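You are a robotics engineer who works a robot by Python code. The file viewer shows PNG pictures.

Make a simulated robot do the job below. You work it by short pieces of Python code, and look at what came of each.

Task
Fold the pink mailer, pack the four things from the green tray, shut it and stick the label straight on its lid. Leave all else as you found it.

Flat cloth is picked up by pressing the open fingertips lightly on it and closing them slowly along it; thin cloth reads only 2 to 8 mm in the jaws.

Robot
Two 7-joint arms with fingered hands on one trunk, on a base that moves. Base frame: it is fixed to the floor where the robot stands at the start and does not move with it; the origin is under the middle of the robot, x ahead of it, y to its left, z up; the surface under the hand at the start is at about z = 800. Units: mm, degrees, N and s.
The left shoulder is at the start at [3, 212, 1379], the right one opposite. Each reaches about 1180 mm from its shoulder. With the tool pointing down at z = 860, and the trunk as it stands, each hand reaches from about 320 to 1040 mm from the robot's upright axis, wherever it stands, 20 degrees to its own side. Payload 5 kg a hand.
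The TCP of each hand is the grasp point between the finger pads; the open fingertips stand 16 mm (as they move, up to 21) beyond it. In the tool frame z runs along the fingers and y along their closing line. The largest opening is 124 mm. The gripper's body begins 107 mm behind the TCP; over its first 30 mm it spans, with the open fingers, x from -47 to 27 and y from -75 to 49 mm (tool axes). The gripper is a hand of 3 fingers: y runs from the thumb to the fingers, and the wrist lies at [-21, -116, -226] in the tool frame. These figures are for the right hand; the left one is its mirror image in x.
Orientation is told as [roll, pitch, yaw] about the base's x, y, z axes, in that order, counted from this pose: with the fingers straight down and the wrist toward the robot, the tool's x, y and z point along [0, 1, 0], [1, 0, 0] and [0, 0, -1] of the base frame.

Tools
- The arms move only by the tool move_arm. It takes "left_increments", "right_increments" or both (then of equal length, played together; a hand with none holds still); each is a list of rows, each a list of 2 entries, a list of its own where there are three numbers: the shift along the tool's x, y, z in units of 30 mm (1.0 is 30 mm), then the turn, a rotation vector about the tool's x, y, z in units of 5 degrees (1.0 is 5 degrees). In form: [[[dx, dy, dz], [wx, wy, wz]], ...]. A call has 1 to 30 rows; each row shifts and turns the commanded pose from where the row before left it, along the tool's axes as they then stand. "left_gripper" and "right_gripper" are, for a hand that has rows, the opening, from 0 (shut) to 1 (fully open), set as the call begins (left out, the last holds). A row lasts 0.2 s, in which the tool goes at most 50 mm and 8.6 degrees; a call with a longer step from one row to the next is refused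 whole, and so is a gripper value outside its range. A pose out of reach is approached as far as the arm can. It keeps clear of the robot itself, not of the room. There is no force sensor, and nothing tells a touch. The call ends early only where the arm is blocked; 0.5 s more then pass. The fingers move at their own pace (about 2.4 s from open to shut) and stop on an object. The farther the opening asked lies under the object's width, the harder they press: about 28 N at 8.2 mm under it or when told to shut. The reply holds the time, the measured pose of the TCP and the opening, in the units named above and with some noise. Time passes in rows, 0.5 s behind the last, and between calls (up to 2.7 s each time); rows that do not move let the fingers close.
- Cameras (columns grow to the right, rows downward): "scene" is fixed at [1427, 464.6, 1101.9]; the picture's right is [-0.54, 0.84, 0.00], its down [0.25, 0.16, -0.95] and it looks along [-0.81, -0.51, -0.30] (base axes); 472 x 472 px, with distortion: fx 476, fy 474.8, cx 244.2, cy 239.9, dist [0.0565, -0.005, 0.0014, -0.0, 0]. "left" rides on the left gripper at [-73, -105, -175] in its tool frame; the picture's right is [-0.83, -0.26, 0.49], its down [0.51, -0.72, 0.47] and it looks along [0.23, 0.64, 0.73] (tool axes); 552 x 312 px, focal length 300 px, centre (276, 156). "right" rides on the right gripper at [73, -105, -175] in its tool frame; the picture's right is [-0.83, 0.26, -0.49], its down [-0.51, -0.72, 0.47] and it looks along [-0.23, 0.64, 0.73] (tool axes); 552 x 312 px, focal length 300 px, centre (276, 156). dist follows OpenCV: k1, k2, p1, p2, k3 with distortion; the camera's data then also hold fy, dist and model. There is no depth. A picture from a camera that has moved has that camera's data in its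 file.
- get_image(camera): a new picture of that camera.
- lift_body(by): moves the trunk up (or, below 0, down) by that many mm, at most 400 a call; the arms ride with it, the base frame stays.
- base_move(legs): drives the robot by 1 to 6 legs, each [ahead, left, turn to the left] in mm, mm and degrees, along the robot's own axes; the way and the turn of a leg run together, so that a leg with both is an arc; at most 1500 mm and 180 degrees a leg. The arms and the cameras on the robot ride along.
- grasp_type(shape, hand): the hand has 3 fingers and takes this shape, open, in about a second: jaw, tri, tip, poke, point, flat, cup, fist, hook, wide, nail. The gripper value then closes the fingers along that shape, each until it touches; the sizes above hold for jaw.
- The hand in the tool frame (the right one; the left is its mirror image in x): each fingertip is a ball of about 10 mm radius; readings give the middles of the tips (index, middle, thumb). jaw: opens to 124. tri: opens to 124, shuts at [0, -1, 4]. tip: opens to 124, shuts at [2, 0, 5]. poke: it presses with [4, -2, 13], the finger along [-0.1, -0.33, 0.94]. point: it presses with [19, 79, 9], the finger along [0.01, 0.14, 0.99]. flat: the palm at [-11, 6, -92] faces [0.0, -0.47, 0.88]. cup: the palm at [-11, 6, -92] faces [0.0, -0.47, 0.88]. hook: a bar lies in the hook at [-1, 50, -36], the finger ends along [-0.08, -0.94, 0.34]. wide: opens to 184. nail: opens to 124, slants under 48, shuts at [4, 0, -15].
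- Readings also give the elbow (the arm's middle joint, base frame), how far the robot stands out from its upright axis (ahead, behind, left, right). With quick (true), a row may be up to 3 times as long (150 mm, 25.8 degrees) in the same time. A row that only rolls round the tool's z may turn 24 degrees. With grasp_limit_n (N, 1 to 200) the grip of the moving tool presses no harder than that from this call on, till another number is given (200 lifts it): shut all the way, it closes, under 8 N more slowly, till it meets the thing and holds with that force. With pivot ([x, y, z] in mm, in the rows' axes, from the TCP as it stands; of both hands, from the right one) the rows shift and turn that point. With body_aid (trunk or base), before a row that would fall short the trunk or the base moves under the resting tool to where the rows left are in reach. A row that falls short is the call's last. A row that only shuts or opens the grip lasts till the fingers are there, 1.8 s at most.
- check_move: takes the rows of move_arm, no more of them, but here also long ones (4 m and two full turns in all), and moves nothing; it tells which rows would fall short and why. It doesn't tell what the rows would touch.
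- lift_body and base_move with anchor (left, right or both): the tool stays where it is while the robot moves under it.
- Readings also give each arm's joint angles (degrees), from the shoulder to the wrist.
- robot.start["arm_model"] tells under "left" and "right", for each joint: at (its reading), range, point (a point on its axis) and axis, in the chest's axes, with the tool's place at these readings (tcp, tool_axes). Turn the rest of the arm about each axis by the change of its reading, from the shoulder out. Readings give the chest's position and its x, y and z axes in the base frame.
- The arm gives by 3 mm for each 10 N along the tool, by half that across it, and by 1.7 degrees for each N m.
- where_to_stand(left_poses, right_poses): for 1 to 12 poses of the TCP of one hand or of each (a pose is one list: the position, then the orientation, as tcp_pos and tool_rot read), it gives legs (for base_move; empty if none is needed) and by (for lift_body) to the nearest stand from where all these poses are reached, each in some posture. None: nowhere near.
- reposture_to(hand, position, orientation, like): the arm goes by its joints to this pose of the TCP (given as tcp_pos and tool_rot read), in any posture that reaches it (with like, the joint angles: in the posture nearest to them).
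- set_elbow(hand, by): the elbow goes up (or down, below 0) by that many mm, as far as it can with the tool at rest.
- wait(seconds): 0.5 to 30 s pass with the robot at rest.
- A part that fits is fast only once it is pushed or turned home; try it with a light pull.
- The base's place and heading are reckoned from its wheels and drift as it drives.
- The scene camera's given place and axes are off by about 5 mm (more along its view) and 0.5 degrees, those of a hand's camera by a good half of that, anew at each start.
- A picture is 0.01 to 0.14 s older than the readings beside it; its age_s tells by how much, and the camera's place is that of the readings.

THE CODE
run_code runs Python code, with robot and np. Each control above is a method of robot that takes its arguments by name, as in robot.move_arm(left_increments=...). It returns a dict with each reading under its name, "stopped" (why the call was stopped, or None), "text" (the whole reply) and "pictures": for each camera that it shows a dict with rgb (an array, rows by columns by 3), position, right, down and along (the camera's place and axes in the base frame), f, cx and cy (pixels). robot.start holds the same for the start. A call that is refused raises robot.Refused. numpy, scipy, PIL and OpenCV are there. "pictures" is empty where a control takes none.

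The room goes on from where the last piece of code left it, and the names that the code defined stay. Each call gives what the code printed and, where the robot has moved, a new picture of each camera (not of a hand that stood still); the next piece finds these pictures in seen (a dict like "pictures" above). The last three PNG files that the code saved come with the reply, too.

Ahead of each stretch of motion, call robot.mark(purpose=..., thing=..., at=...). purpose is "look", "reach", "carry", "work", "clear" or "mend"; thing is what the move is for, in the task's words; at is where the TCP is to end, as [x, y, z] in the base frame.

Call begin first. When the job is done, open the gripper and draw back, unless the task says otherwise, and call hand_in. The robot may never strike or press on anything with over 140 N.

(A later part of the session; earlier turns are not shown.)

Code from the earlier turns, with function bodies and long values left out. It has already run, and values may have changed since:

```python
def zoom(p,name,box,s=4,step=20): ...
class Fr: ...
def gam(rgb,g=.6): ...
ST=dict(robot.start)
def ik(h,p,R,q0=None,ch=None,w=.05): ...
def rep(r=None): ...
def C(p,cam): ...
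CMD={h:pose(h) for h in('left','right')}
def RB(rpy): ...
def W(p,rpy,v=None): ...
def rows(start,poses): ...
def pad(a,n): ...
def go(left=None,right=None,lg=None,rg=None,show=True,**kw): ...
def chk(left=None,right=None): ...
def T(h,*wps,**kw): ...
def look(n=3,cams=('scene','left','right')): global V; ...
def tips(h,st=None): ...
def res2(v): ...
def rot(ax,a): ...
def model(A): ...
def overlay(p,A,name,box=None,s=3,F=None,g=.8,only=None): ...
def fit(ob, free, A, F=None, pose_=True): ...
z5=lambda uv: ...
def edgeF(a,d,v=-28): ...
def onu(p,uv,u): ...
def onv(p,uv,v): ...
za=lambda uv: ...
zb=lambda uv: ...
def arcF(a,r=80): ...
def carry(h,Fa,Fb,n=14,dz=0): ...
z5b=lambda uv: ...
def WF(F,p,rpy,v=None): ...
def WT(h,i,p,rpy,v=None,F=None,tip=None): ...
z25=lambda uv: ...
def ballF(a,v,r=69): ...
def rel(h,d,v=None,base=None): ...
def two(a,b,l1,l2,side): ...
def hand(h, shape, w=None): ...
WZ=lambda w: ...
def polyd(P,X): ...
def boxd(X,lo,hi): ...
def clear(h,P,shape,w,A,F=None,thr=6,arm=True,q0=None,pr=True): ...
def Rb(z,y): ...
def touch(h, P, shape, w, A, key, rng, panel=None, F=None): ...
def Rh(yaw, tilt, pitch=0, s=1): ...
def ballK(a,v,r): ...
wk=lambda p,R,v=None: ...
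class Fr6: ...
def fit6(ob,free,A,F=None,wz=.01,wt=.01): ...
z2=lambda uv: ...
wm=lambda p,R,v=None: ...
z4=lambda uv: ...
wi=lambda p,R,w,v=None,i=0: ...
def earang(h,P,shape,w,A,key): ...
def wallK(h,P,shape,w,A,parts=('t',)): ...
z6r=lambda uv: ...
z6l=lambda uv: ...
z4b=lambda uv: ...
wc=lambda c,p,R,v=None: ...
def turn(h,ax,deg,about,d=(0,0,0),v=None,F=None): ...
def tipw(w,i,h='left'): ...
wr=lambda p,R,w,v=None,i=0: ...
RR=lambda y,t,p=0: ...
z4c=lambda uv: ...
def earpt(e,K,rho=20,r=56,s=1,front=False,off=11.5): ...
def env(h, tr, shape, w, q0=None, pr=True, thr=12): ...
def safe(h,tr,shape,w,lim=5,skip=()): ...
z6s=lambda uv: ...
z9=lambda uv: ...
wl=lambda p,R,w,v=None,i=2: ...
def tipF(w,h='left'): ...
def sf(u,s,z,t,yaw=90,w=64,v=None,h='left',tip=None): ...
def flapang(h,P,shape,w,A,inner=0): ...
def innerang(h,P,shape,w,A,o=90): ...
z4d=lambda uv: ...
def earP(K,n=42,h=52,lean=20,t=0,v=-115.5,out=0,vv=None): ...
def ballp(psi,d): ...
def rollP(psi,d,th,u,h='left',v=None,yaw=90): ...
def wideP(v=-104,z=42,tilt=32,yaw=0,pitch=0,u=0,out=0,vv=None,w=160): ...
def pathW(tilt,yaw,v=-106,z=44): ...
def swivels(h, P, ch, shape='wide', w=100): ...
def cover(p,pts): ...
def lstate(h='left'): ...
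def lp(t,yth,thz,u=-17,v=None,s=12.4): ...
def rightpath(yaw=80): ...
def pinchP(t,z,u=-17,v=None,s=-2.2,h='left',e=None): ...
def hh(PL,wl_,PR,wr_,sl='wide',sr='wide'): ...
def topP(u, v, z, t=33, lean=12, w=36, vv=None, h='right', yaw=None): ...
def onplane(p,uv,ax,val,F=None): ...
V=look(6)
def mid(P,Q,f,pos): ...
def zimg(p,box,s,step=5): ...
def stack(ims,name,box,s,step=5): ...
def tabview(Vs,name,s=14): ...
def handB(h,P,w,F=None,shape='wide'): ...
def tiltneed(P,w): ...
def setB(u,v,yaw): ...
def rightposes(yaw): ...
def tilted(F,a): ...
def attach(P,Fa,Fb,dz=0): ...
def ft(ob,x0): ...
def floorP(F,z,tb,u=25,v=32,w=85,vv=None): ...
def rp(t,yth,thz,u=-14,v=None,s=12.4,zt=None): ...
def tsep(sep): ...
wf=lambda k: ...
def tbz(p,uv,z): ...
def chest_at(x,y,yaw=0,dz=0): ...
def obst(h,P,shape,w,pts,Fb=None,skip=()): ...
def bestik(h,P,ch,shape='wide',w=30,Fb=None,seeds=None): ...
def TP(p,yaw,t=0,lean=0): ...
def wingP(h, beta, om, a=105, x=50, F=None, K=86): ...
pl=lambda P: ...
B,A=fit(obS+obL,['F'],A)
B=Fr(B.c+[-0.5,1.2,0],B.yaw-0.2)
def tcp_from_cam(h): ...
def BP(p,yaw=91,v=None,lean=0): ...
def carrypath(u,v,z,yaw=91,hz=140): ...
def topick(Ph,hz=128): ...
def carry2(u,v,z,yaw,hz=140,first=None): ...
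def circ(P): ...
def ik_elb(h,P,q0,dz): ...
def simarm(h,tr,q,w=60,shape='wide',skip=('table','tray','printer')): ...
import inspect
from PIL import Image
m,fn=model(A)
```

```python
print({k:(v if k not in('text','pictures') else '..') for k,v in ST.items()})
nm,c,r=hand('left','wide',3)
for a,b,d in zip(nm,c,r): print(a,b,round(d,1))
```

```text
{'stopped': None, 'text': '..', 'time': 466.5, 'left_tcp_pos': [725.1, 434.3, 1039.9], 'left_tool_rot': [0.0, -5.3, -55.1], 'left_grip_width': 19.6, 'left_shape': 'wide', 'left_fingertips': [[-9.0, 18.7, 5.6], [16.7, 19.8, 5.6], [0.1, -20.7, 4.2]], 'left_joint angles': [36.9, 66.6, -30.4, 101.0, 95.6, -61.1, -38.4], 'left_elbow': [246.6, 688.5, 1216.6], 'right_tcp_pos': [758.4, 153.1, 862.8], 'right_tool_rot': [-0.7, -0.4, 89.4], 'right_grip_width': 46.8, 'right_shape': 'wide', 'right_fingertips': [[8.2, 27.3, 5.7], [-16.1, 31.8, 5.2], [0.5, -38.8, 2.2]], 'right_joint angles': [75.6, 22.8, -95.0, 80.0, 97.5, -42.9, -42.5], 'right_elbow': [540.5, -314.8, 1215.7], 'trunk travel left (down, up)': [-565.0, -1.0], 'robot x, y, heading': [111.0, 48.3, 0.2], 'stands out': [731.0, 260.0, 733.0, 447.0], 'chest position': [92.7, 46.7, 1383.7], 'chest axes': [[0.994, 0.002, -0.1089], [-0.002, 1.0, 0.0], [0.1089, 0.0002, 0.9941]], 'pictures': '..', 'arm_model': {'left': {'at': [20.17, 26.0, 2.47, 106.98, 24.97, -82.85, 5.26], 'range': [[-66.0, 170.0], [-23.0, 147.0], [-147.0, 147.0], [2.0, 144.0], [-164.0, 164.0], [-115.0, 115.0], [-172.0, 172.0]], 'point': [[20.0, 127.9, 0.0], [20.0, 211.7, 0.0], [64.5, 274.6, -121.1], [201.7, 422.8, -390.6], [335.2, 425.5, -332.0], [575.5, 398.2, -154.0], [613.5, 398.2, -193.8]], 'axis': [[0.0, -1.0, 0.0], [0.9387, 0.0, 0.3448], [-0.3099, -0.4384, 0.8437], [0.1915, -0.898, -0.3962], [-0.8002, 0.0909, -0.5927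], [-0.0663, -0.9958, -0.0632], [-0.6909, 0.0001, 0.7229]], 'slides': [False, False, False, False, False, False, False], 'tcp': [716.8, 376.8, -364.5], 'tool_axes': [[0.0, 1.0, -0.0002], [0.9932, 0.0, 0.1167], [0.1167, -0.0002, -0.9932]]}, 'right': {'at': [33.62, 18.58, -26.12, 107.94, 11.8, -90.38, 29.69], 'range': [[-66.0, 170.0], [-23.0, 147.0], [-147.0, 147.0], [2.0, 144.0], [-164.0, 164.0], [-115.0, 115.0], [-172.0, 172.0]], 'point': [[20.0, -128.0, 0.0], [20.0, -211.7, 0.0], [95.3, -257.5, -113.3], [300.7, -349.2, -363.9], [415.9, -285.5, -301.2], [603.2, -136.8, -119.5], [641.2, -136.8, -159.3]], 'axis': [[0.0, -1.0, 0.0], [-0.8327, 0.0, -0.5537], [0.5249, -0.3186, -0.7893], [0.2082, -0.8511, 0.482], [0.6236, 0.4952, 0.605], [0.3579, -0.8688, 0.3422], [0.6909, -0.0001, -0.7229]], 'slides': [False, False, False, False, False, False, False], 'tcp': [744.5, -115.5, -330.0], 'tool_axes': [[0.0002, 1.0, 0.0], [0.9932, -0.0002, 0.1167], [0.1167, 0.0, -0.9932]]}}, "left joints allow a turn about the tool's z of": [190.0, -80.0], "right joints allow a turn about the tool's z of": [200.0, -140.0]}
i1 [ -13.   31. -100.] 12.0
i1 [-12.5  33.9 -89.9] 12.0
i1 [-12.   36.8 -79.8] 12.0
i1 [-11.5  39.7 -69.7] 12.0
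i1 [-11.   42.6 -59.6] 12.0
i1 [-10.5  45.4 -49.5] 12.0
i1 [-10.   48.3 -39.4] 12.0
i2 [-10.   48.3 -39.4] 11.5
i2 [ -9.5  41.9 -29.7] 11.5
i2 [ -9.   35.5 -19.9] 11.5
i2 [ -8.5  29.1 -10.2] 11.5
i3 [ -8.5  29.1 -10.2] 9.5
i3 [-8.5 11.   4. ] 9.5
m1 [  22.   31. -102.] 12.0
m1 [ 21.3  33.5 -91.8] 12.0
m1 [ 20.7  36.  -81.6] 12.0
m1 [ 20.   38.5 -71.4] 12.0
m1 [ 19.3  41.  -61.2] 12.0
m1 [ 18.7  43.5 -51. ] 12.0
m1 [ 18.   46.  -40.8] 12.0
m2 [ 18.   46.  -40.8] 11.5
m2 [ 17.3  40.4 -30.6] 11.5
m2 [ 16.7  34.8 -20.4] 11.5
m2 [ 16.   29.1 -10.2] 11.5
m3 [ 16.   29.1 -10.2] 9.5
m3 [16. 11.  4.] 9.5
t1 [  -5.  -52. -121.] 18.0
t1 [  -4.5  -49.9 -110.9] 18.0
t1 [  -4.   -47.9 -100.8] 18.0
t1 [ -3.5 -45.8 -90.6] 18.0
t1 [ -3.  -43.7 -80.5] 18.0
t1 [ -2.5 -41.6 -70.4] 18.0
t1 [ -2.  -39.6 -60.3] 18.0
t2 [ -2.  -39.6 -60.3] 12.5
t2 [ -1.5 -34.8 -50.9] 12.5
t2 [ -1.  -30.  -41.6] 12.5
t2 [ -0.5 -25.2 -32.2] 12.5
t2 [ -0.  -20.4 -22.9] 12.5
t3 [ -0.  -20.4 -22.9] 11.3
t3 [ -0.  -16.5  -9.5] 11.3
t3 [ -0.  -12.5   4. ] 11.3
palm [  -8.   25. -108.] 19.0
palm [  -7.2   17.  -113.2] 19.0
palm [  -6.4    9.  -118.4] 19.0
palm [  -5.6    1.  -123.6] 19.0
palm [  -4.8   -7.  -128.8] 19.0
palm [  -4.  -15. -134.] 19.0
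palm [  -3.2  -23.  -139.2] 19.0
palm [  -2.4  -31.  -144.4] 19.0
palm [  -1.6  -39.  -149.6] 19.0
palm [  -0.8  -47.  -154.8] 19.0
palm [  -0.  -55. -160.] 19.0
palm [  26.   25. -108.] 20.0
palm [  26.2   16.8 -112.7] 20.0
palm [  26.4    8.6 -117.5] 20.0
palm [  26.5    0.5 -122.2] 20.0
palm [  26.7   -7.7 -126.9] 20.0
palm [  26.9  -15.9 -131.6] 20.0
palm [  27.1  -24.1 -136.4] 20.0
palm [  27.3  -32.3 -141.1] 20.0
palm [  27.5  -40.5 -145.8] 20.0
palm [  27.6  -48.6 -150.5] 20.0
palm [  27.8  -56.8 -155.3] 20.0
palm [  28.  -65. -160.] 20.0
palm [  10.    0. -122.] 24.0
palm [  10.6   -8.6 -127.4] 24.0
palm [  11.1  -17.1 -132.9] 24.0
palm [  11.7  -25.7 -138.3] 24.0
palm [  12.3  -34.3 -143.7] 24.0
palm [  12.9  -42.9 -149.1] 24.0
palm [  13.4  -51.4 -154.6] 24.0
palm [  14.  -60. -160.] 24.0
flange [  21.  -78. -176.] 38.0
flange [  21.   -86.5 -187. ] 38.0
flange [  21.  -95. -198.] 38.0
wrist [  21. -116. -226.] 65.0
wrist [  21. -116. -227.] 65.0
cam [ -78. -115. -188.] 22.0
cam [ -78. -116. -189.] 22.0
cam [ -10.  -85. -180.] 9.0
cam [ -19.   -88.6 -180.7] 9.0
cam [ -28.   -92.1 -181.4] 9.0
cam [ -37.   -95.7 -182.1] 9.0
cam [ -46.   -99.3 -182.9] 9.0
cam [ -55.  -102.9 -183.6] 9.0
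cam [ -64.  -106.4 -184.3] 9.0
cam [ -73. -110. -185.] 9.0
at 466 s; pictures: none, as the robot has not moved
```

```python
qR=np.array(ST['right_joint angles']); qL=np.array(ST['left_joint angles'])
K0=84.5; b0=94
def wp(h,b,om,a=105,x=48): return wingP(h,b,om,a,x,K=K0)
p0=B.l(CMD['right'][0]); print(p0)
r1=[CMD['right']]*3+T('right',rel('right',(3,0,35),22),BP((14,-8,135),90),BP((0,-90,215),60),wp('right',b0,14,a=165),wp('right',b0,0,a=138)+(25,),wp('right',b0,0)+(18,))
l1=T('left',wp('left',b0,8,a=160,x=75),wp('left',b0,0,a=138,x=52)+(25,),wp('left',b0,0)+(18,))
print(len(r1),len(l1))
def arcw(h,b0,b1,o0,o1,n,x=48,a=105):
    s=(1-np.cos(np.linspace(0,np.pi,n+1)[1:]))/2*.5+np.linspace(0,1,n+1)[1:]*.5
    return [wp(h,b0+(b1-b0)*t,o0+(o1-o0)*t,a,x) for t in s]
q=simarm('right',r1,qR); q2=simarm('right',arcw('right',b0,b0,0,96,16),q); q3=simarm('right',arcw('right',b0,48,96,96,10),q2)
ql=simarm('left',l1,qL); ql2=simarm('left',arcw('left',b0,b0,0,96,16),ql); ql3=simarm('left',arcw('left',b0,48,96,96,10),ql2)
q=qR
for P in r1[3:]: q=clear('right',P,'wide',68,A,thr=12,q0=q)
q=qL
for P in l1: q=clear('left',P,'wide',40,A,thr=12,q0=q)
```

```text
[ 5.  2. 56.]
22 11
right worst 0 ((82, 'card', 'forearm'), 0, 413, [75, 22, -95, 79, 98, -44, -43]) max e 0 q6 -90 end (435, [74, 42, -92, 128, 26, -88, 92])
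right worst 0 ((99, 'card', 'forearm'), 0, 440, [75, 43, -92, 128, 26, -85, 89]) max e 0 q6 -85 end (515, [88, 39, -99, 103, 100, -45, -39])
right worst 9 ((94, 'card', 'forearm'), 0, 415, [76, 15, -91, 43, 136, -90, -59]) max e 0 q6 -90 end (415, [76, 15, -91, 43, 136, -90, -59])
left worst 0 ((179, 'pillar', 'm1'), 0, 420, [36, 68, -31, 104, 93, -59, -33]) max e 0 q6 -76 end (332, [26, 58, -33, 129, 30, -74, 49])
left worst 15 ((172, 'pillar', 'wrist'), 0, 351, [50, 48, -45, 99, 93, -80, -64]) max e 0 q6 -80 end (351, [50, 48, -45, 99, 93, -80, -64])
left worst 8 ((41, 'pillar', 'wrist'), 0, 367, [66, 22, -55, 40, 102, -112, -68]) max e 0 q6 -114 end (375, [68, 19, -56, 33, 102, -114, -70])
lid:cam 11 | tuck:cam 10    q [76, 23, -95, 80, 98, -44, -42] e 0.0 elbTB [-210, -505, 418]
    q [78, 23, -95, 81, 98, -45, -41] e 0.0 elbTB [-207, -509, 430]
    q [80, 25, -94, 84, 98, -46, -38] e 0.0 elbTB [-203, -520, 450]
    q [82, 27, -95, 88, 95, -45, -29] e 0.0 elbTB [-204, -541, 470]
    q [85, 31, -95, 93, 90, -43, -18] e 0.0 elbTB [-209, -567, 488]
    q [86, 34, -96, 98, 84, -43, -6] e 0.0 elbTB [-218, -593, 502]
    q [87, 37, -96, 102, 77, -44, 5] e 0.0 elbTB [-228, -617, 510]
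    q [87, 39, -95, 106, 70, -46, 16] e 0.0 elbTB [-237, -634, 513]
    q [86, 42, -94, 110, 62, -48, 28] e 0.0 elbTB [-246, -650, 510]
    q [85, 44, -93, 115, 55, -53, 39] e 0.0 elbTB [-256, -664, 506]
    q [84, 45, -91, 119, 49, -58, 48] e 0.0 elbTB [-265, -675, 501]
    q [83, 46, -90, 123, 44, -63, 58] e 0.0 elbTB [-272, -683, 496]
    q [82, 47, -90, 127, 40, -69, 66] e 0.0 elbTB [-275, -685, 491]
    q [81, 46, -89, 129, 36, -76, 73] e 0.0 elbTB [-274, -682, 484]
    q [80, 45, -89, 131, 34, -82, 80] e 0.0 elbTB [-269, -673, 476]
    q [78, 43, -90, 131, 31, -87, 87] e 0.0 elbTB [-266, -661, 461]
    q [76, 42, -90, 130, 29, -90, 91] e 0.0 elbTB [-264, -653, 448]
    q [75, 42, -91, 129, 27, -89, 92] e 0.0 elbTB [-267, -653, 439]
    q [74, 42, -92, 128, 26, -88, 92] e 0.0 elbTB [-268, -652, 435]
    q [36, 68, -31, 104, 93, -59, -33] e 0.0 elbTB [-611, 468, 420]
    q [34, 69, -31, 108, 86, -55, -21] e 0.0 elbTB [-622, 473, 427]
    q [33, 70, -31, 113, 78, -53, -8] e 0.0 elbTB [-629, 475, 430]
    q [32, 70, -30, 117, 69, -54, 5] e 0.0 elbTB [-632, 474, 427]
    q [30, 69, -30, 121, 60, -57, 17] e 0.0 elbTB [-631, 471, 418]
    q [30, 67, -29, 125, 52, -62, 28] e 0.0 elbTB [-627, 465, 403]
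    q [30, 64, -29, 128, 44, -68, 38] e 0.0 elbTB [-618, 455, 385]
    q [29, 61, -30, 130, 37, -74, 45] e 0.0 elbTB [-610, 442, 360]
    q [28, 59, -32, 130, 33, -76, 49] e 0.0 elbTB [-609, 432, 343]
    q [26, 58, -32, 129, 31, -74, 49] e 0.0 elbTB [-611, 429, 336]
    q [26, 58, -33, 129, 30, -74, 49] e 0.0 elbTB [-613, 427, 332]
at 466 s; pictures: none, as the robot has not moved
```

```python
def wp(h,b,om,a=105,x=50,tl=5):
    p,R=wingP(h,b,om,a,x,K=K0); s=1 if h=='left' else -1
    return (p,R@rot((0,1,0),s*tl))
def arcw(h,b0,b1,o0,o1,n,x=50,a=105):
    s=(1-np.cos(np.linspace(0,np.pi,n+1)[1:]))/2*.5+np.linspace(0,1,n+1)[1:]*.5
    return [wp(h,b0+(b1-b0)*t,o0+(o1-o0)*t,a,x) for t in s]
for h in('left','right'):
    P=wp(h,49,96); print(h,B.l(P[0]),B.R.T@P[1][:,2])
r1=[CMD['right']]*3+T('right',rel('right',(3,0,35),22),BP((14,-8,135),90),BP((0,-90,215),60),wp('right',b0,14,a=165),wp('right',b0,0,a=138)+(25,),wp('right',b0,0)+(18,))
l1=T('left',wp('left',b0,8,a=160,x=75),wp('left',b0,0,a=138,x=52)+(25,),wp('left',b0,0)+(18,))
q=simarm('right',r1,qR); q2=simarm('right',arcw('right',b0,b0,0,96,16),q); q3=simarm('right',arcw('right',b0,49,96,96,10),q2)
ql=simarm('left',l1,qL); ql2=simarm('left',arcw('left',b0,b0,0,96,16),ql); ql3=simarm('left',arcw('left',b0,49,96,96,10),ql2)
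def AA(b,om,tau=0,K=K0): return {**A,'K':K,'lid':180-b-K,'wL':om,'wR':om,'tuck':tau}
for b,om in((94,0),(94,45),(94,96),(70,96),(49,96)):
    for h in('left','right'): clear(h,wp(h,b,om),'wide',3,AA(b,om),thr=22,arm=False)
    print(hh(wp('left',b,om),3,wp('right',b,om),3))
q=qR
for P in r1[3:]: q=clear('right',P,'wide',68,A,thr=15,arm=False)
for P in l1: q=clear('left',P,'wide',40,A,thr=15,arm=False)
```

```text
left [ 20.5 102.8 127.9] [-0.6 -0.  -0.8]
right [  20.5 -102.8  127.9] [-0.6  0.  -0.8]
right worst 0 ((82, 'card', 'forearm'), 0, 413, [75, 22, -95, 79, 98, -44, -43]) max e 0 q6 -95 end (439, [76, 39, -93, 127, 27, -93, 90])
right worst 0 ((102, 'card', 'forearm'), 0, 444, [76, 40, -94, 127, 27, -90, 87]) max e 0 q6 -90 end (537, [92, 40, -104, 106, 95, -39, -37])
right worst 9 ((109, 'card', 'forearm'), 0, 430, [78, 18, -93, 51, 135, -82, -59]) max e 0 q6 -82 end (430, [78, 18, -93, 51, 135, -82, -59])
left worst 0 ((180, 'pillar', 'm1'), 0, 420, [36, 68, -31, 104, 93, -59, -33]) max e 0 q6 -81 end (323, [27, 56, -34, 129, 26, -79, 47])
left worst 15 ((187, 'pillar', 'wrist'), 0, 356, [49, 50, -45, 102, 92, -75, -65]) max e 0 q6 -76 end (356, [49, 50, -45, 102, 92, -75, -65])
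left worst 8 ((40, 'pillar', 'wrist'), 0, 362, [64, 26, -55, 48, 103, -107, -67]) max e 0 q6 -109 end (365, [65, 24, -55, 43, 103, -109, -68])
tuck:palm 19 | wL:i2 16,i3 0,m2 16,m3 0,t2 7,t3 -0    
tuck:palm 19 | wR:i2 16,i3 0,m2 16,m3 0,t2 7,t3 -0    
(84, np.str_('cam'), np.str_('cam'))
tuck:palm 17 | wL:i2 16,i3 0,m2 16,m3 0,t2 7,t3 -0    
tuck:palm 17 | wR:i2 16,i3 0,m2 16,m3 0,t2 7,t3 -0    
(175, np.str_('i1'), np.str_('i1'))
lid:i1 17,i2 18 | tuck:i1 11,i2 20,palm 9 | wL:i2 16,i3 0,m2 16,m3 0,t2 6,t3 -0    
lid:i1 17,i2 18 | tuck:i1 11,i2 20,palm 9 | wR:i2 16,i3 0,m2 16,m3 0,t2 6,t3 -0    
(87, np.str_('m1'), np.str_('m1'))
lid:i1 17,i2 19 | tuck:i1 12,i2 21,palm 10 | wL:i2 16,i3 0,m2 16,m3 0,t2 7,t3 -0    
lid:i1 17,i2 19 | tuck:i1 12,i2 21,palm 10 | wR:i2 16,i3 0,m2 16,m3 0,t2 7,t3 -0    
(87, np.str_('m1'), np.str_('m1'))
lid:i1 18,i2 19 | tuck:i1 12,i2 21,palm 10 | wL:i2 16,i3 0,m2 16,m3 0,t2 7,t3 -0    
lid:i1 18,i2 19 | tuck:i1 12,i2 21,palm 10 | wR:i2 16,i3 0,m2 16,m3 0,t2 7,t3 -0    
(87, np.str_('m1'), np.str_('m1'))
lid:cam 11 | tuck:cam 10    
tuck:cam 14    
    
    
    
    
    
    
    
    
    
wR:t3 15
at 466 s; pictures: none, as the robot has not moved
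```

```python
robot.mark(purpose='clear',thing='cocoa tin',at=BP((8,-50,185),75)[0].tolist())
r1=[CMD['right']]*3+T('right',rel('right',(3,0,35),22),BP((14,-8,135),90),BP((8,-50,185),75))
go(right=r1,rg=68/184)
look(2)
zoom(V['left'],'a.png',(280,0,460,190),s=5)
Image.fromarray(gam(V['right']['rgb'],0.8)).resize((1104,624),Image.LANCZOS).save('b.png')
```

```text
t 469.8 stopped None
left B [-38.7 282.6 236.8] rpy [ -0.   -5.4 -52.4] w 19.6 elb [-529.5  517.2  415.3] err [0.  1.2 0.5]
right B [  6.6 -50.8 184.1] rpy [-0.4 -0.2 75.1] w 66.9 elb [-198.8 -555.   503.5] err [-1.4 -0.8 -0.9]
at 470 s; pictures: scene, right, a.png, b.png
```

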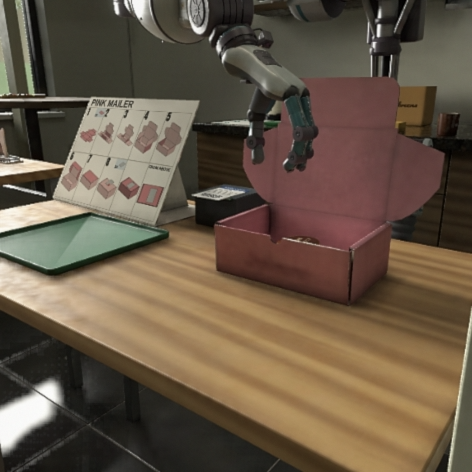

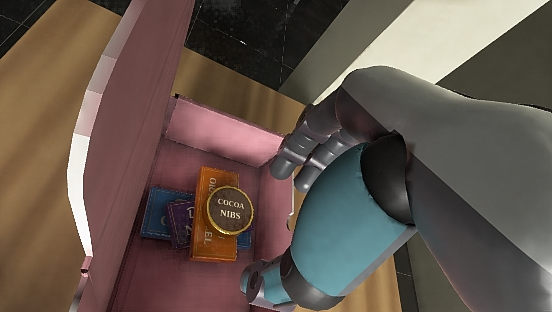

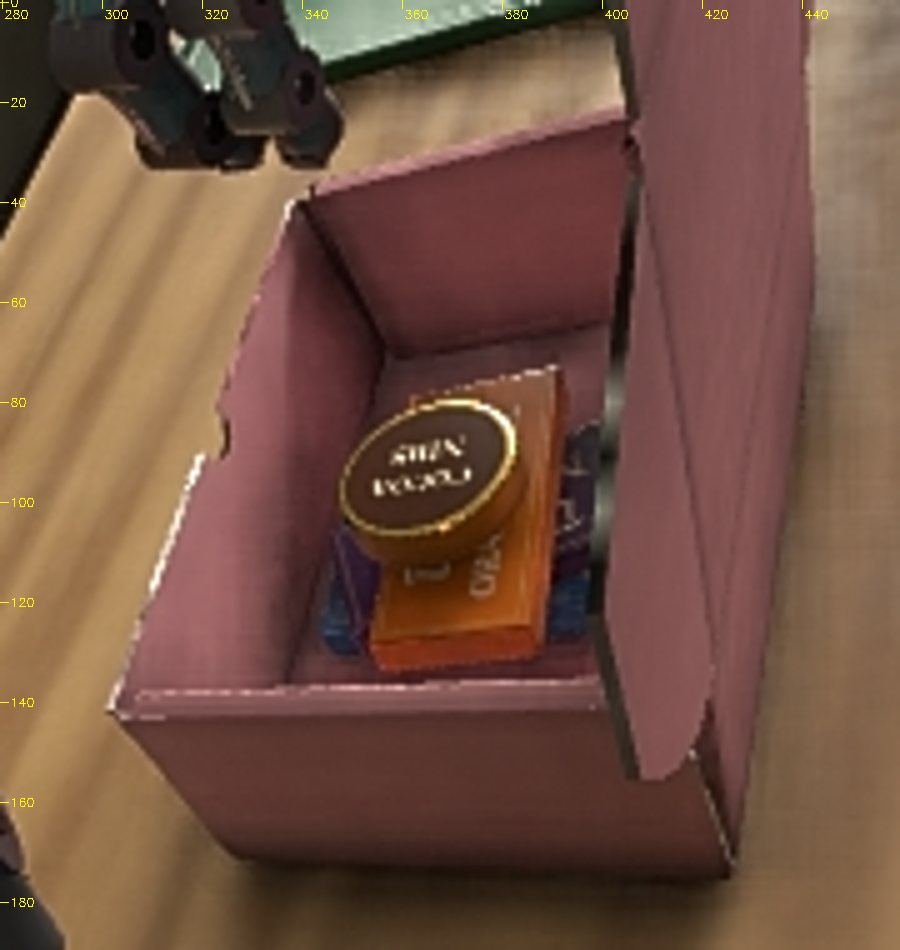

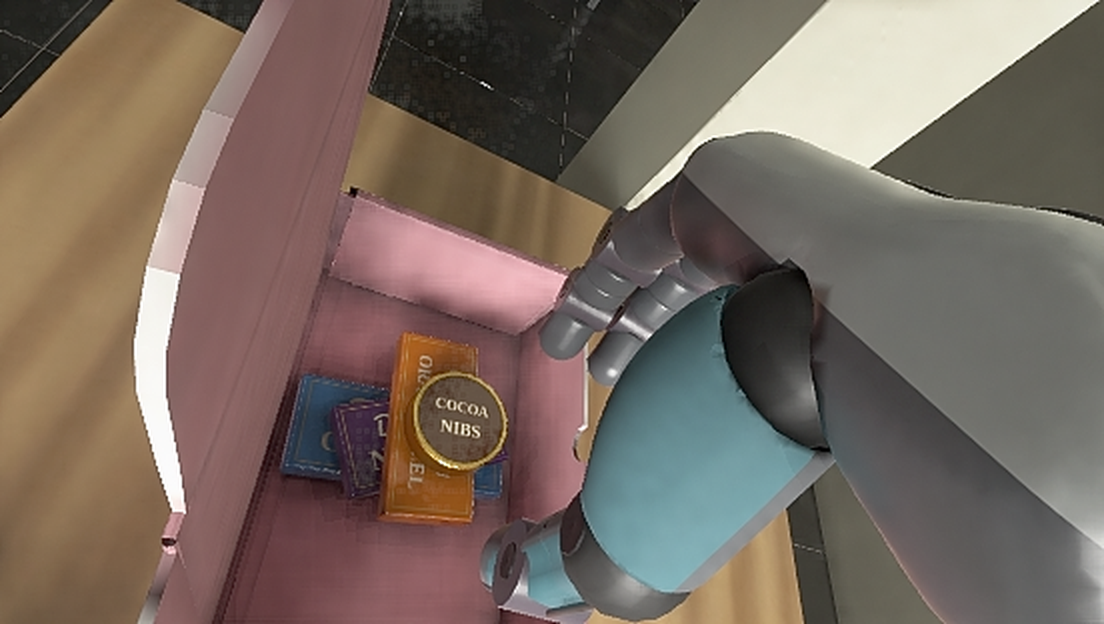

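```python
overlay(V['right'],A,'a.png',box=(40,0,330,312),s=3)
overlay(V['left'],A,'b.png',box=(280,0,460,190),s=5)
overlay(V['scene'],A,'c.png',box=(200,60,460,320),s=4)
```

```text
at 470 s; pictures: a.png, b.png, c.png
```

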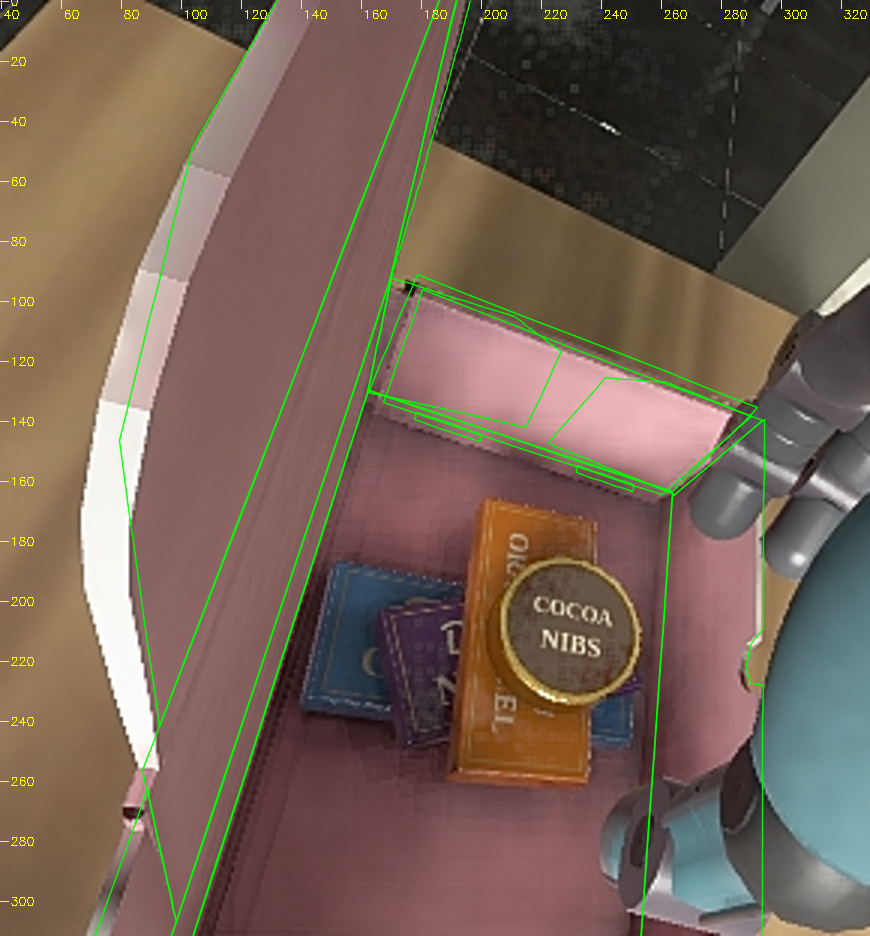

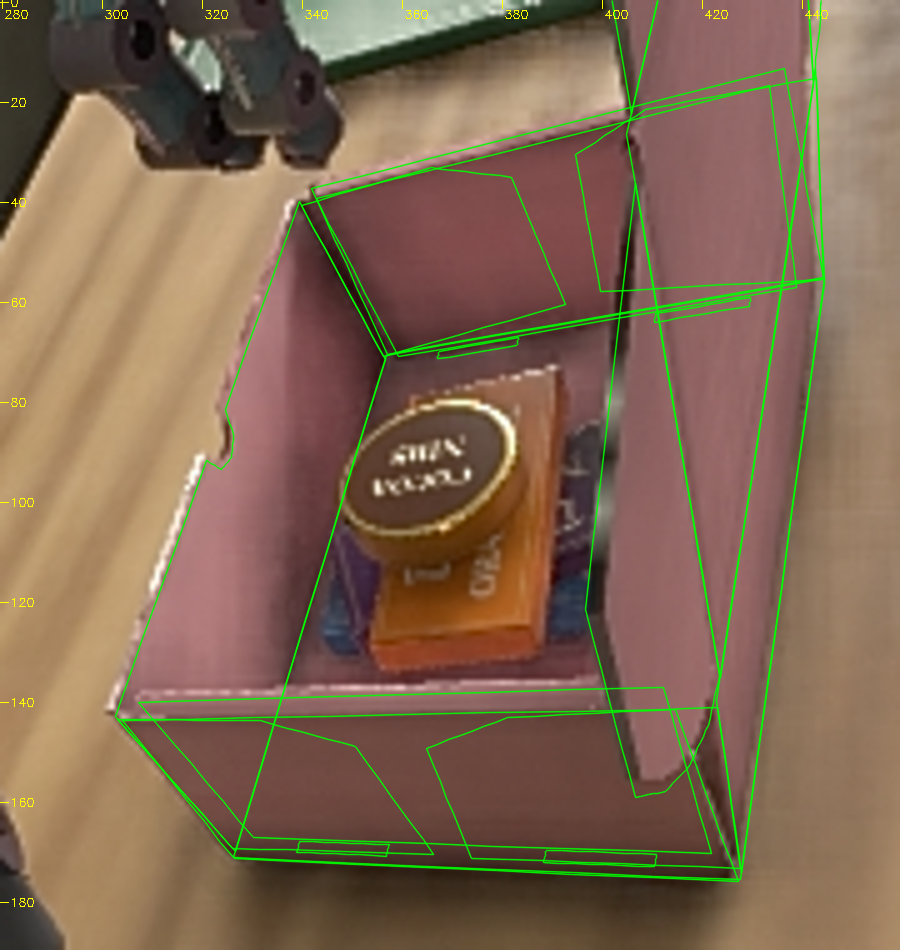

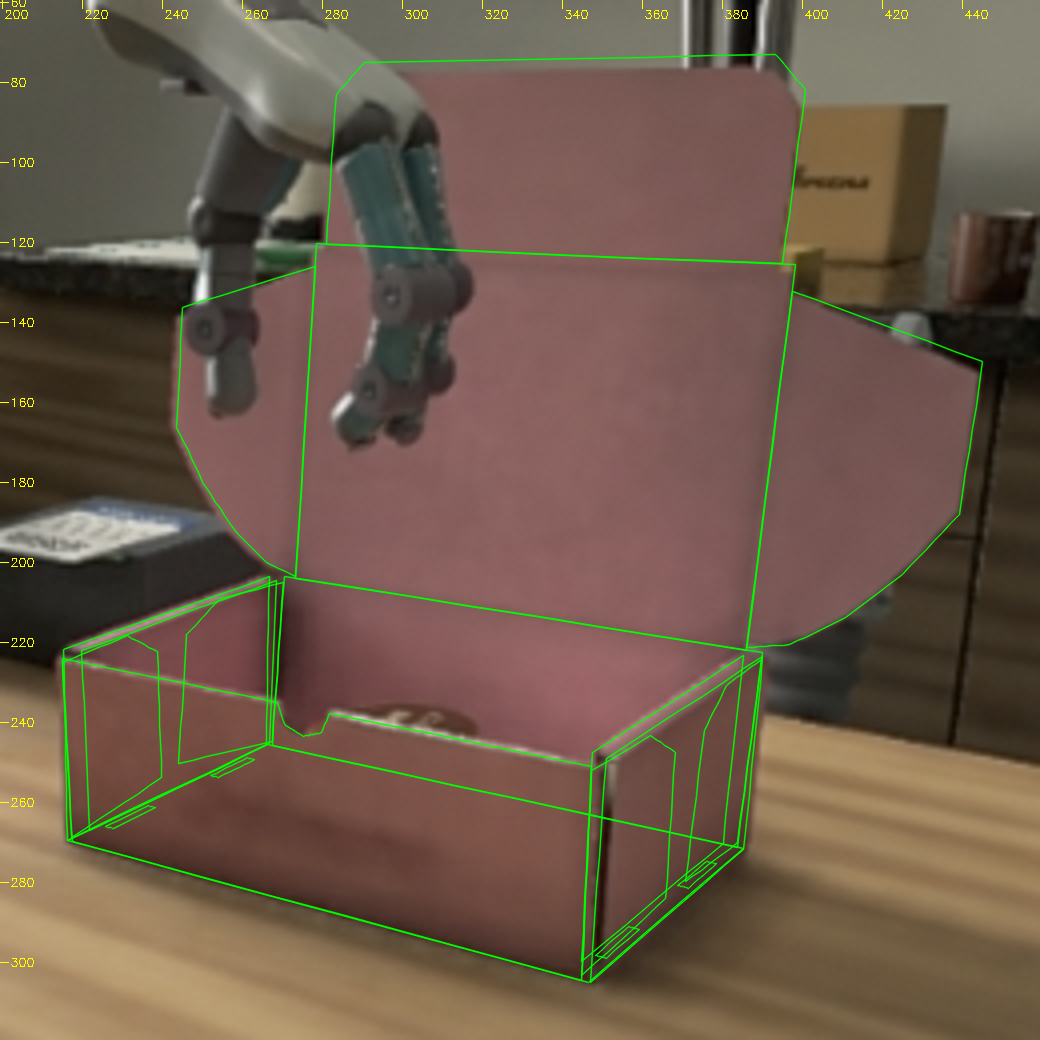

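```python
robot.mark(purpose='reach',thing='side wings of the mailer lid',at=wp('right',b0,0)[0].tolist())
r1=T('right',BP((-5,-105,222),55),wp('right',b0,14,a=165),wp('right',b0,0,a=138)+(25,),wp('right',b0,0)+(18,))
l1=T('left',wp('left',b0,8,a=160,x=75),wp('left',b0,0,a=138,x=52)+(25,),wp('left',b0,0)+(18,),n=len(r1))
for P in r1: clear('right',P,'wide',50,A,thr=10,arm=False)
for P in l1: clear('left',P,'wide',36,A,thr=10,arm=False)
safe('right',r1,'wide',40); safe('left',l1,'wide',40)
go(left=l1,right=r1,lg=34/184,rg=34/184)
look(2)
overlay(V['right'],A,'a.png',s=2); overlay(V['left'],A,'b.png',s=2); overlay(V['scene'],A,'c.png',box=(200,40,472,320),s=3)
```

```text
right {} q [78, 39, -95, 128, 28, -93, 92]
left {} q [28, 56, -35, 129, 26, -79, 48]
t 473.7 stopped None
left B [-92.6 159.7 189.4] rpy [ 5.1 -4.5  0.1] w 31.5 elb [-524.   478.4  333.7] err [0.7 1.7 3.4]
right B [ -92.8 -157.8  184.9] rpy [-4.8 -4.2  0.1] w 35.5 elb [-236.  -599.6  455.2] err [ 0.4  0.2 -1.1]
at 474 s; pictures: scene, right, left, a.png, b.png, c.png
```

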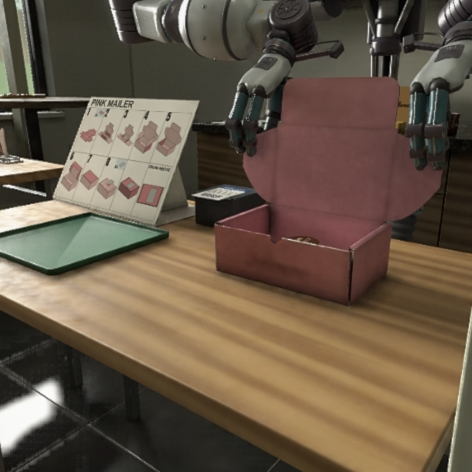

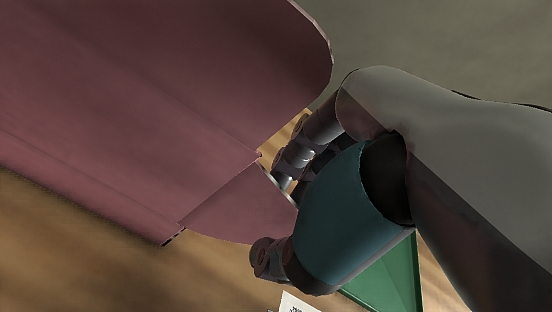

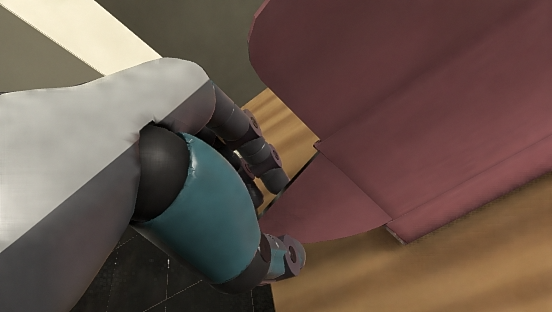

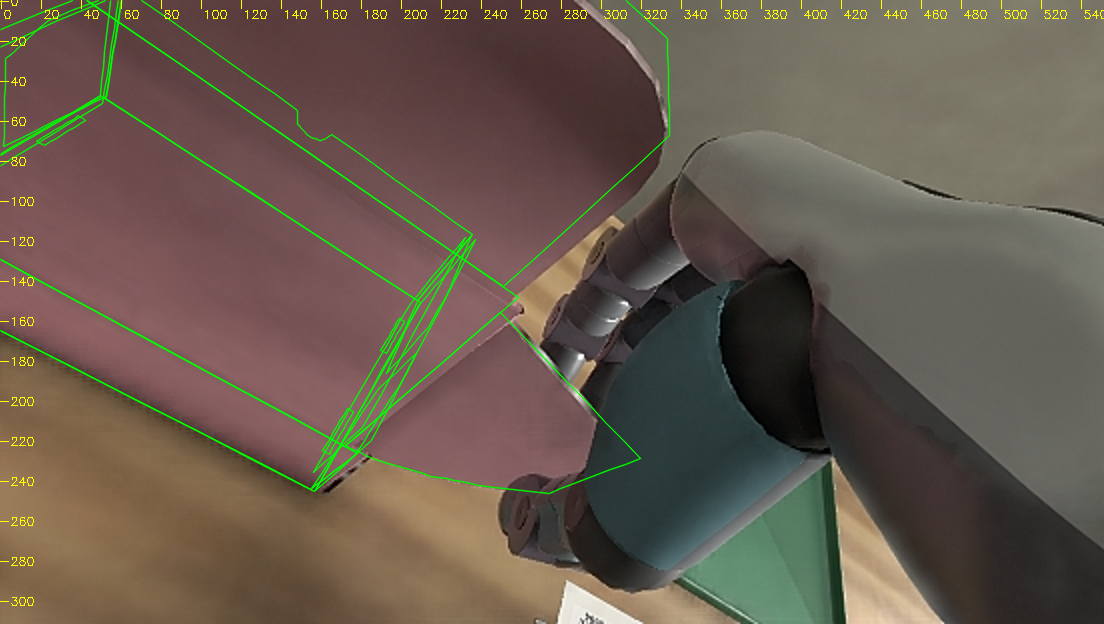

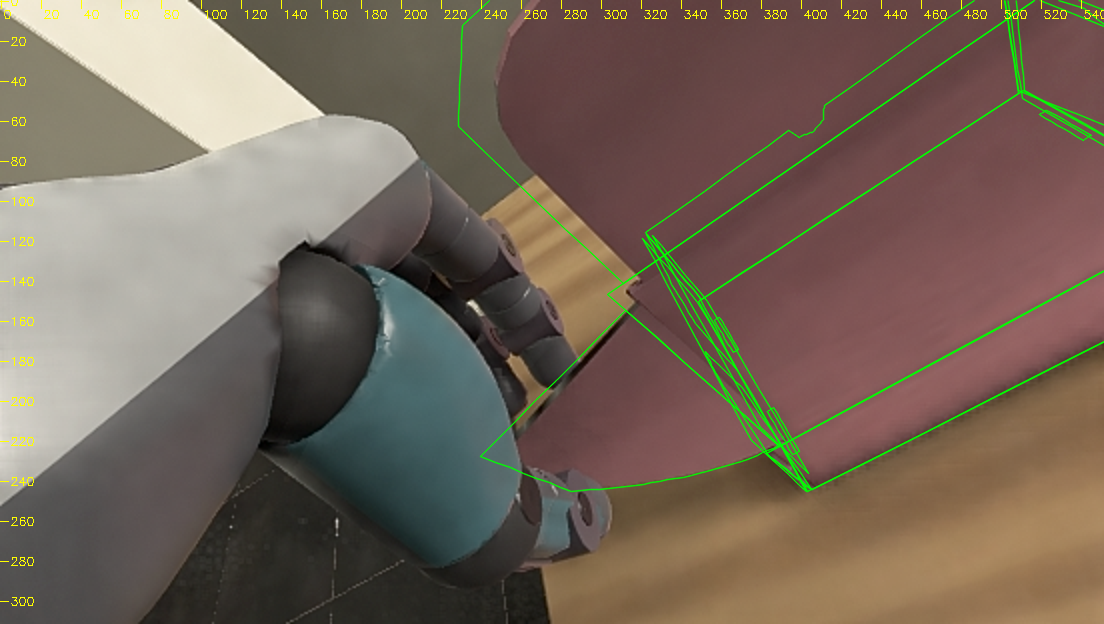

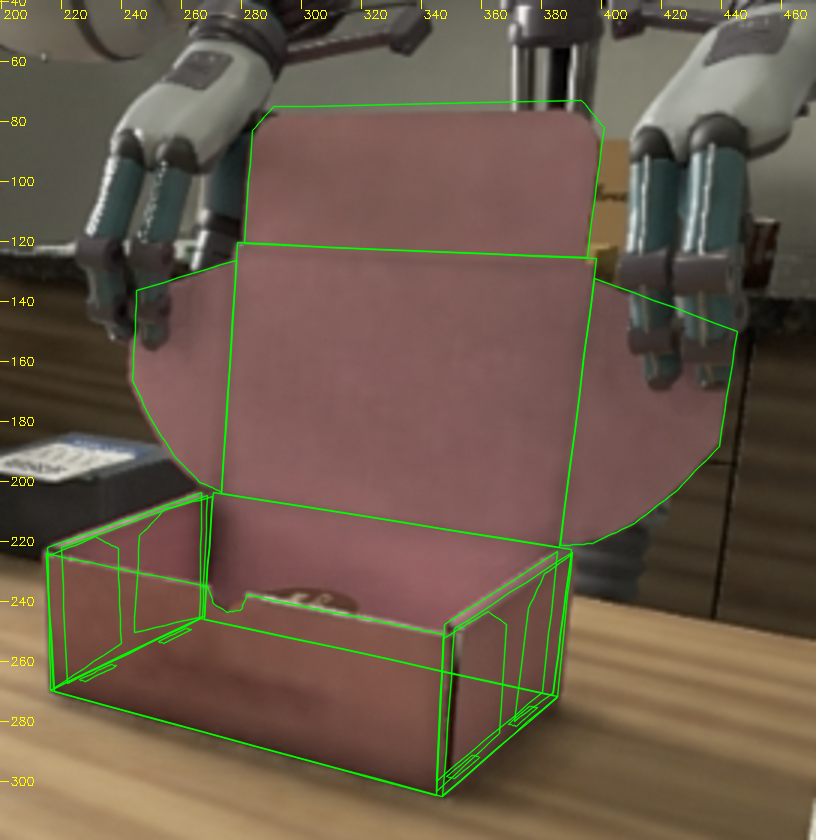

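```python
Vw=V
zoom(V['right'],'a.png',(140,120,300,260),s=6,step=10); zoom(V['left'],'b.png',(280,110,440,260),s=6,step=10)
```

```text
at 474 s; pictures: a.png, b.png
```

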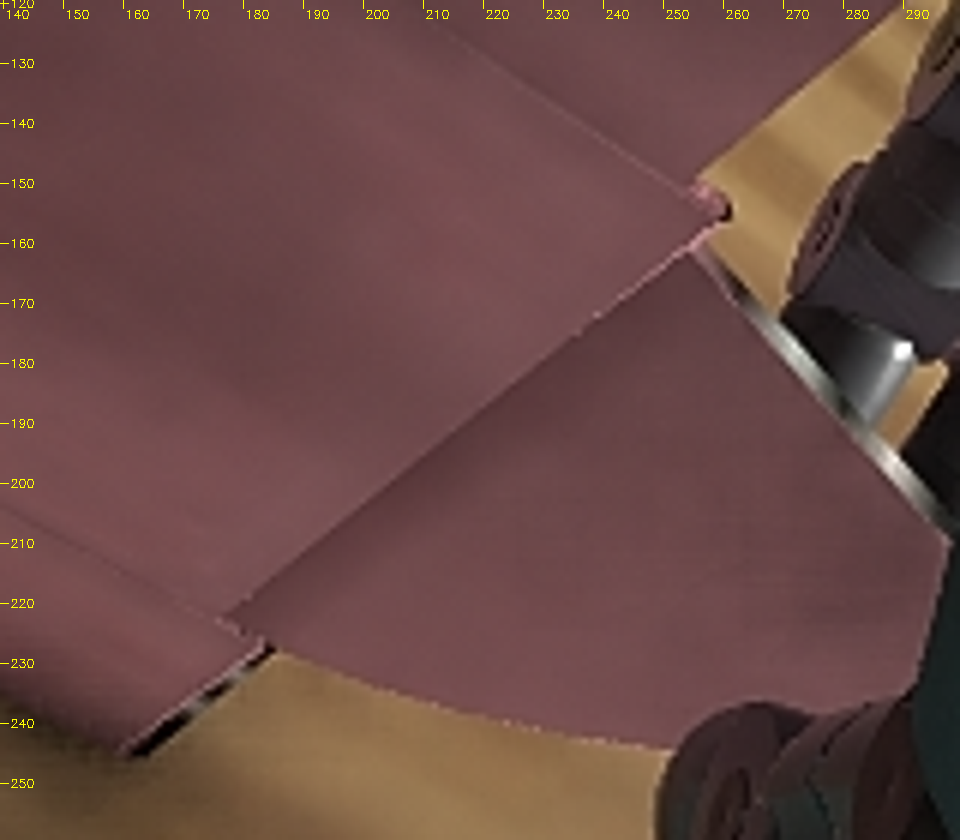

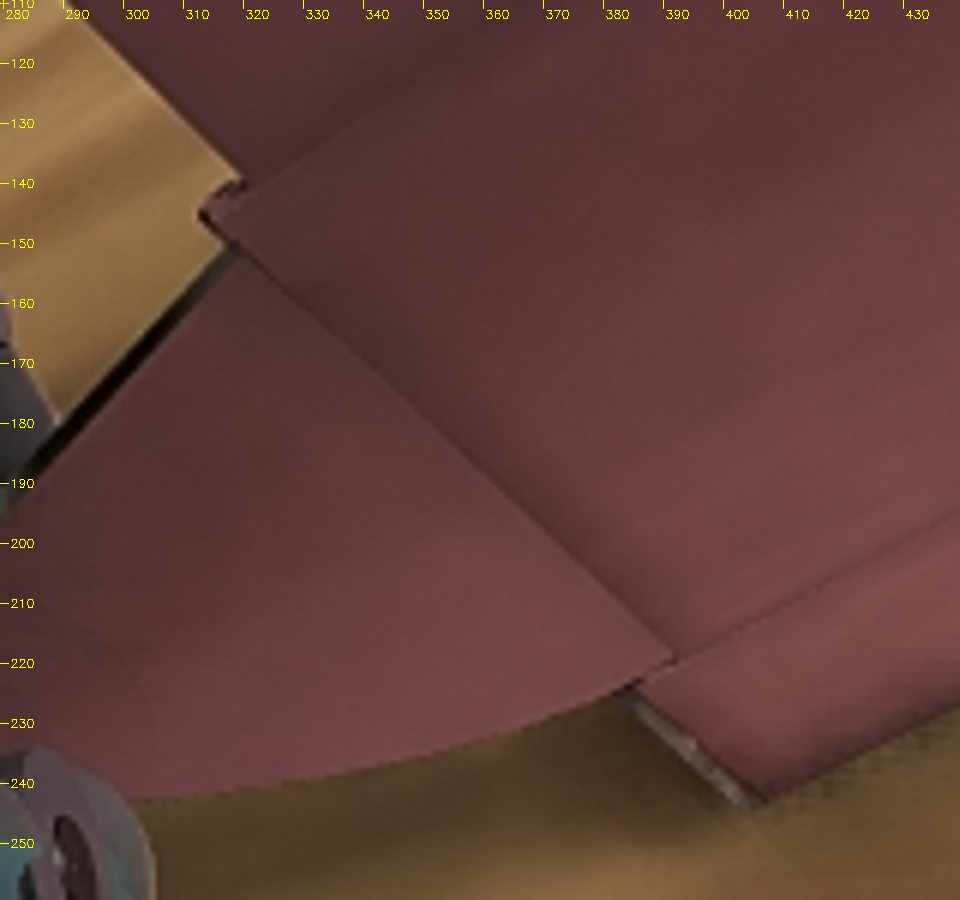

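```python
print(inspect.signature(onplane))
for cam,pts in(('right',[((260,155.5),234),((176,222),82),((160,245),-2)]),('left',[((313.5,145),234),((392,219),82),((407,243),-2)])):
    for uv,z in pts:
        X=onplane(V[cam],uv,2,z,B); print(cam,uv,X)
print(B.l(V['left']['position']),B.l(V['right']['position']))
print(B.l(tcp_from_cam('left')),B.l(tcp_from_cam('right')))
```

```text
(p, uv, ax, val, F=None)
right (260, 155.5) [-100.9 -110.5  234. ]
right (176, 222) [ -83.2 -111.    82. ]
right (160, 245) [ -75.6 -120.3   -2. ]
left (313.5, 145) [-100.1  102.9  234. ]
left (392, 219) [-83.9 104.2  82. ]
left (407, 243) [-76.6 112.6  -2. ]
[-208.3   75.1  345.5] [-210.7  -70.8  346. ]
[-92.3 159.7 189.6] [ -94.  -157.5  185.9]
at 474 s; pictures: none, as the robot has not moved
```

```python
B=Fr(B.w([0,-3,0]),B.yaw)
robot.mark(purpose='reach',thing='side wings of the mailer lid',at=wp('right',b0,0)[0].tolist())
OFF={'left':np.array([0.5,1.0,2.5]),'right':np.array([0,0,-0.3])}
def wq(h,b,om,a=105,x=50,tl=5):
    p,R=wp(h,b,om,a,x,tl); return (p-B.R@OFF[h],R)
b0=94.3
go(left=[wq('left',b0,0)]*5,right=[wq('right',b0,0)]*5,lg=0.8/184,rg=0.8/184,grasp_limit_n=10)
print(ST['left_fingertips'],ST['right_fingertips'])
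```

```text
t 475.1 stopped None
left B [-92.8 158.6 186.6] rpy [ 5.1 -4.6  0.1] w 0.1 elb [-526.6  475.4  329.5] err [1.5 1.6 3.1]
right B [ -94.  -159.   184.9] rpy [-4.8 -4.2  0.1] w 12.0 elb [-236.7 -597.3  456.8] err [-0.1 -1.  -1.4]
[[-8.9, 10.8, 6.0], [15.5, 8.0, 6.0], [0.5, -11.6, 4.6]] [[8.2, 13.3, 5.6], [-14.4, 12.7, 4.4], [0.5, -17.3, 3.3]]
at 475 s; pictures: scene, right, left
```

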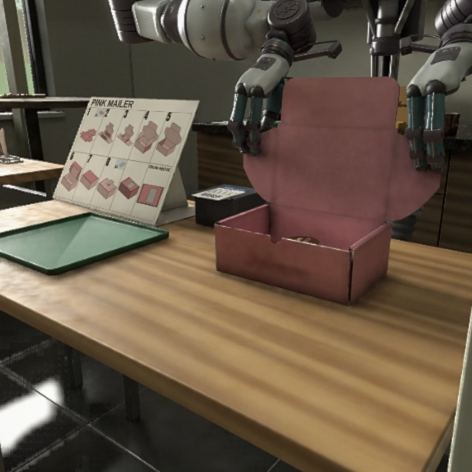

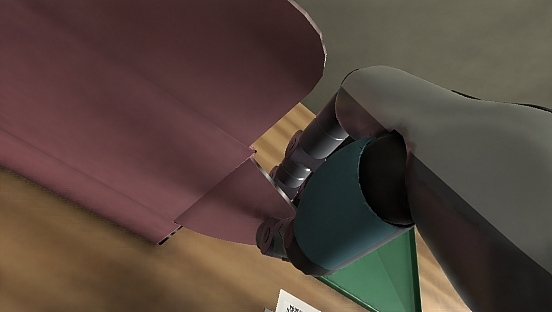

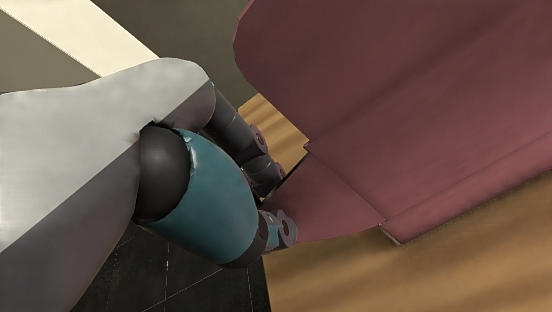

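```python
def arcq(h,b0,b1,o0,o1,n,x=50,a=105):
    s=(1-np.cos(np.linspace(0,np.pi,n+1)[1:]))/2*.5+np.linspace(0,1,n+1)[1:]*.5
    return [wq(h,b0+(b1-b0)*t,o0+(o1-o0)*t,a,x) for t in s]
robot.mark(purpose='work',thing='side wings of the mailer lid',at=wp('right',b0,96)[0].tolist())
l=[CMD['left']]*3+arcq('left',b0,b0,0,96,18); r=[CMD['right']]*3+arcq('right',b0,b0,0,96,18)
go(left=l,right=r)
print(ST['left_fingertips'],ST['right_fingertips'])
look(2)
A1=AA(b0,96)
overlay(V['right'],A1,'a.png',s=2); overlay(V['left'],A1,'b.png',s=2); overlay(V['scene'],A1,'c.png',box=(200,40,472,320),s=3)
```

```text
t 480.1 stopped None
left B [-44.2 103.6 190. ] rpy [  9.7   0.4 -95.9] w 0.0 elb [-421.3  452.6  371.5] err [0.5 1.8 2.8]
right B [ -44.4 -104.1  188.6] rpy [-9.7  0.4 95.9] w 0.2 elb [-212.4 -592.7  588.6] err [-0.1 -1.3 -1.4]
[[-8.8, 10.2, 4.0], [15.8, 8.6, 4.2], [-1.5, -9.5, 3.1]] [[9.3, 6.6, 4.7], [-15.7, 6.6, 3.7], [0.3, -11.8, 3.1]]
at 480 s; pictures: scene, right, left, a.png, b.png, c.png
```

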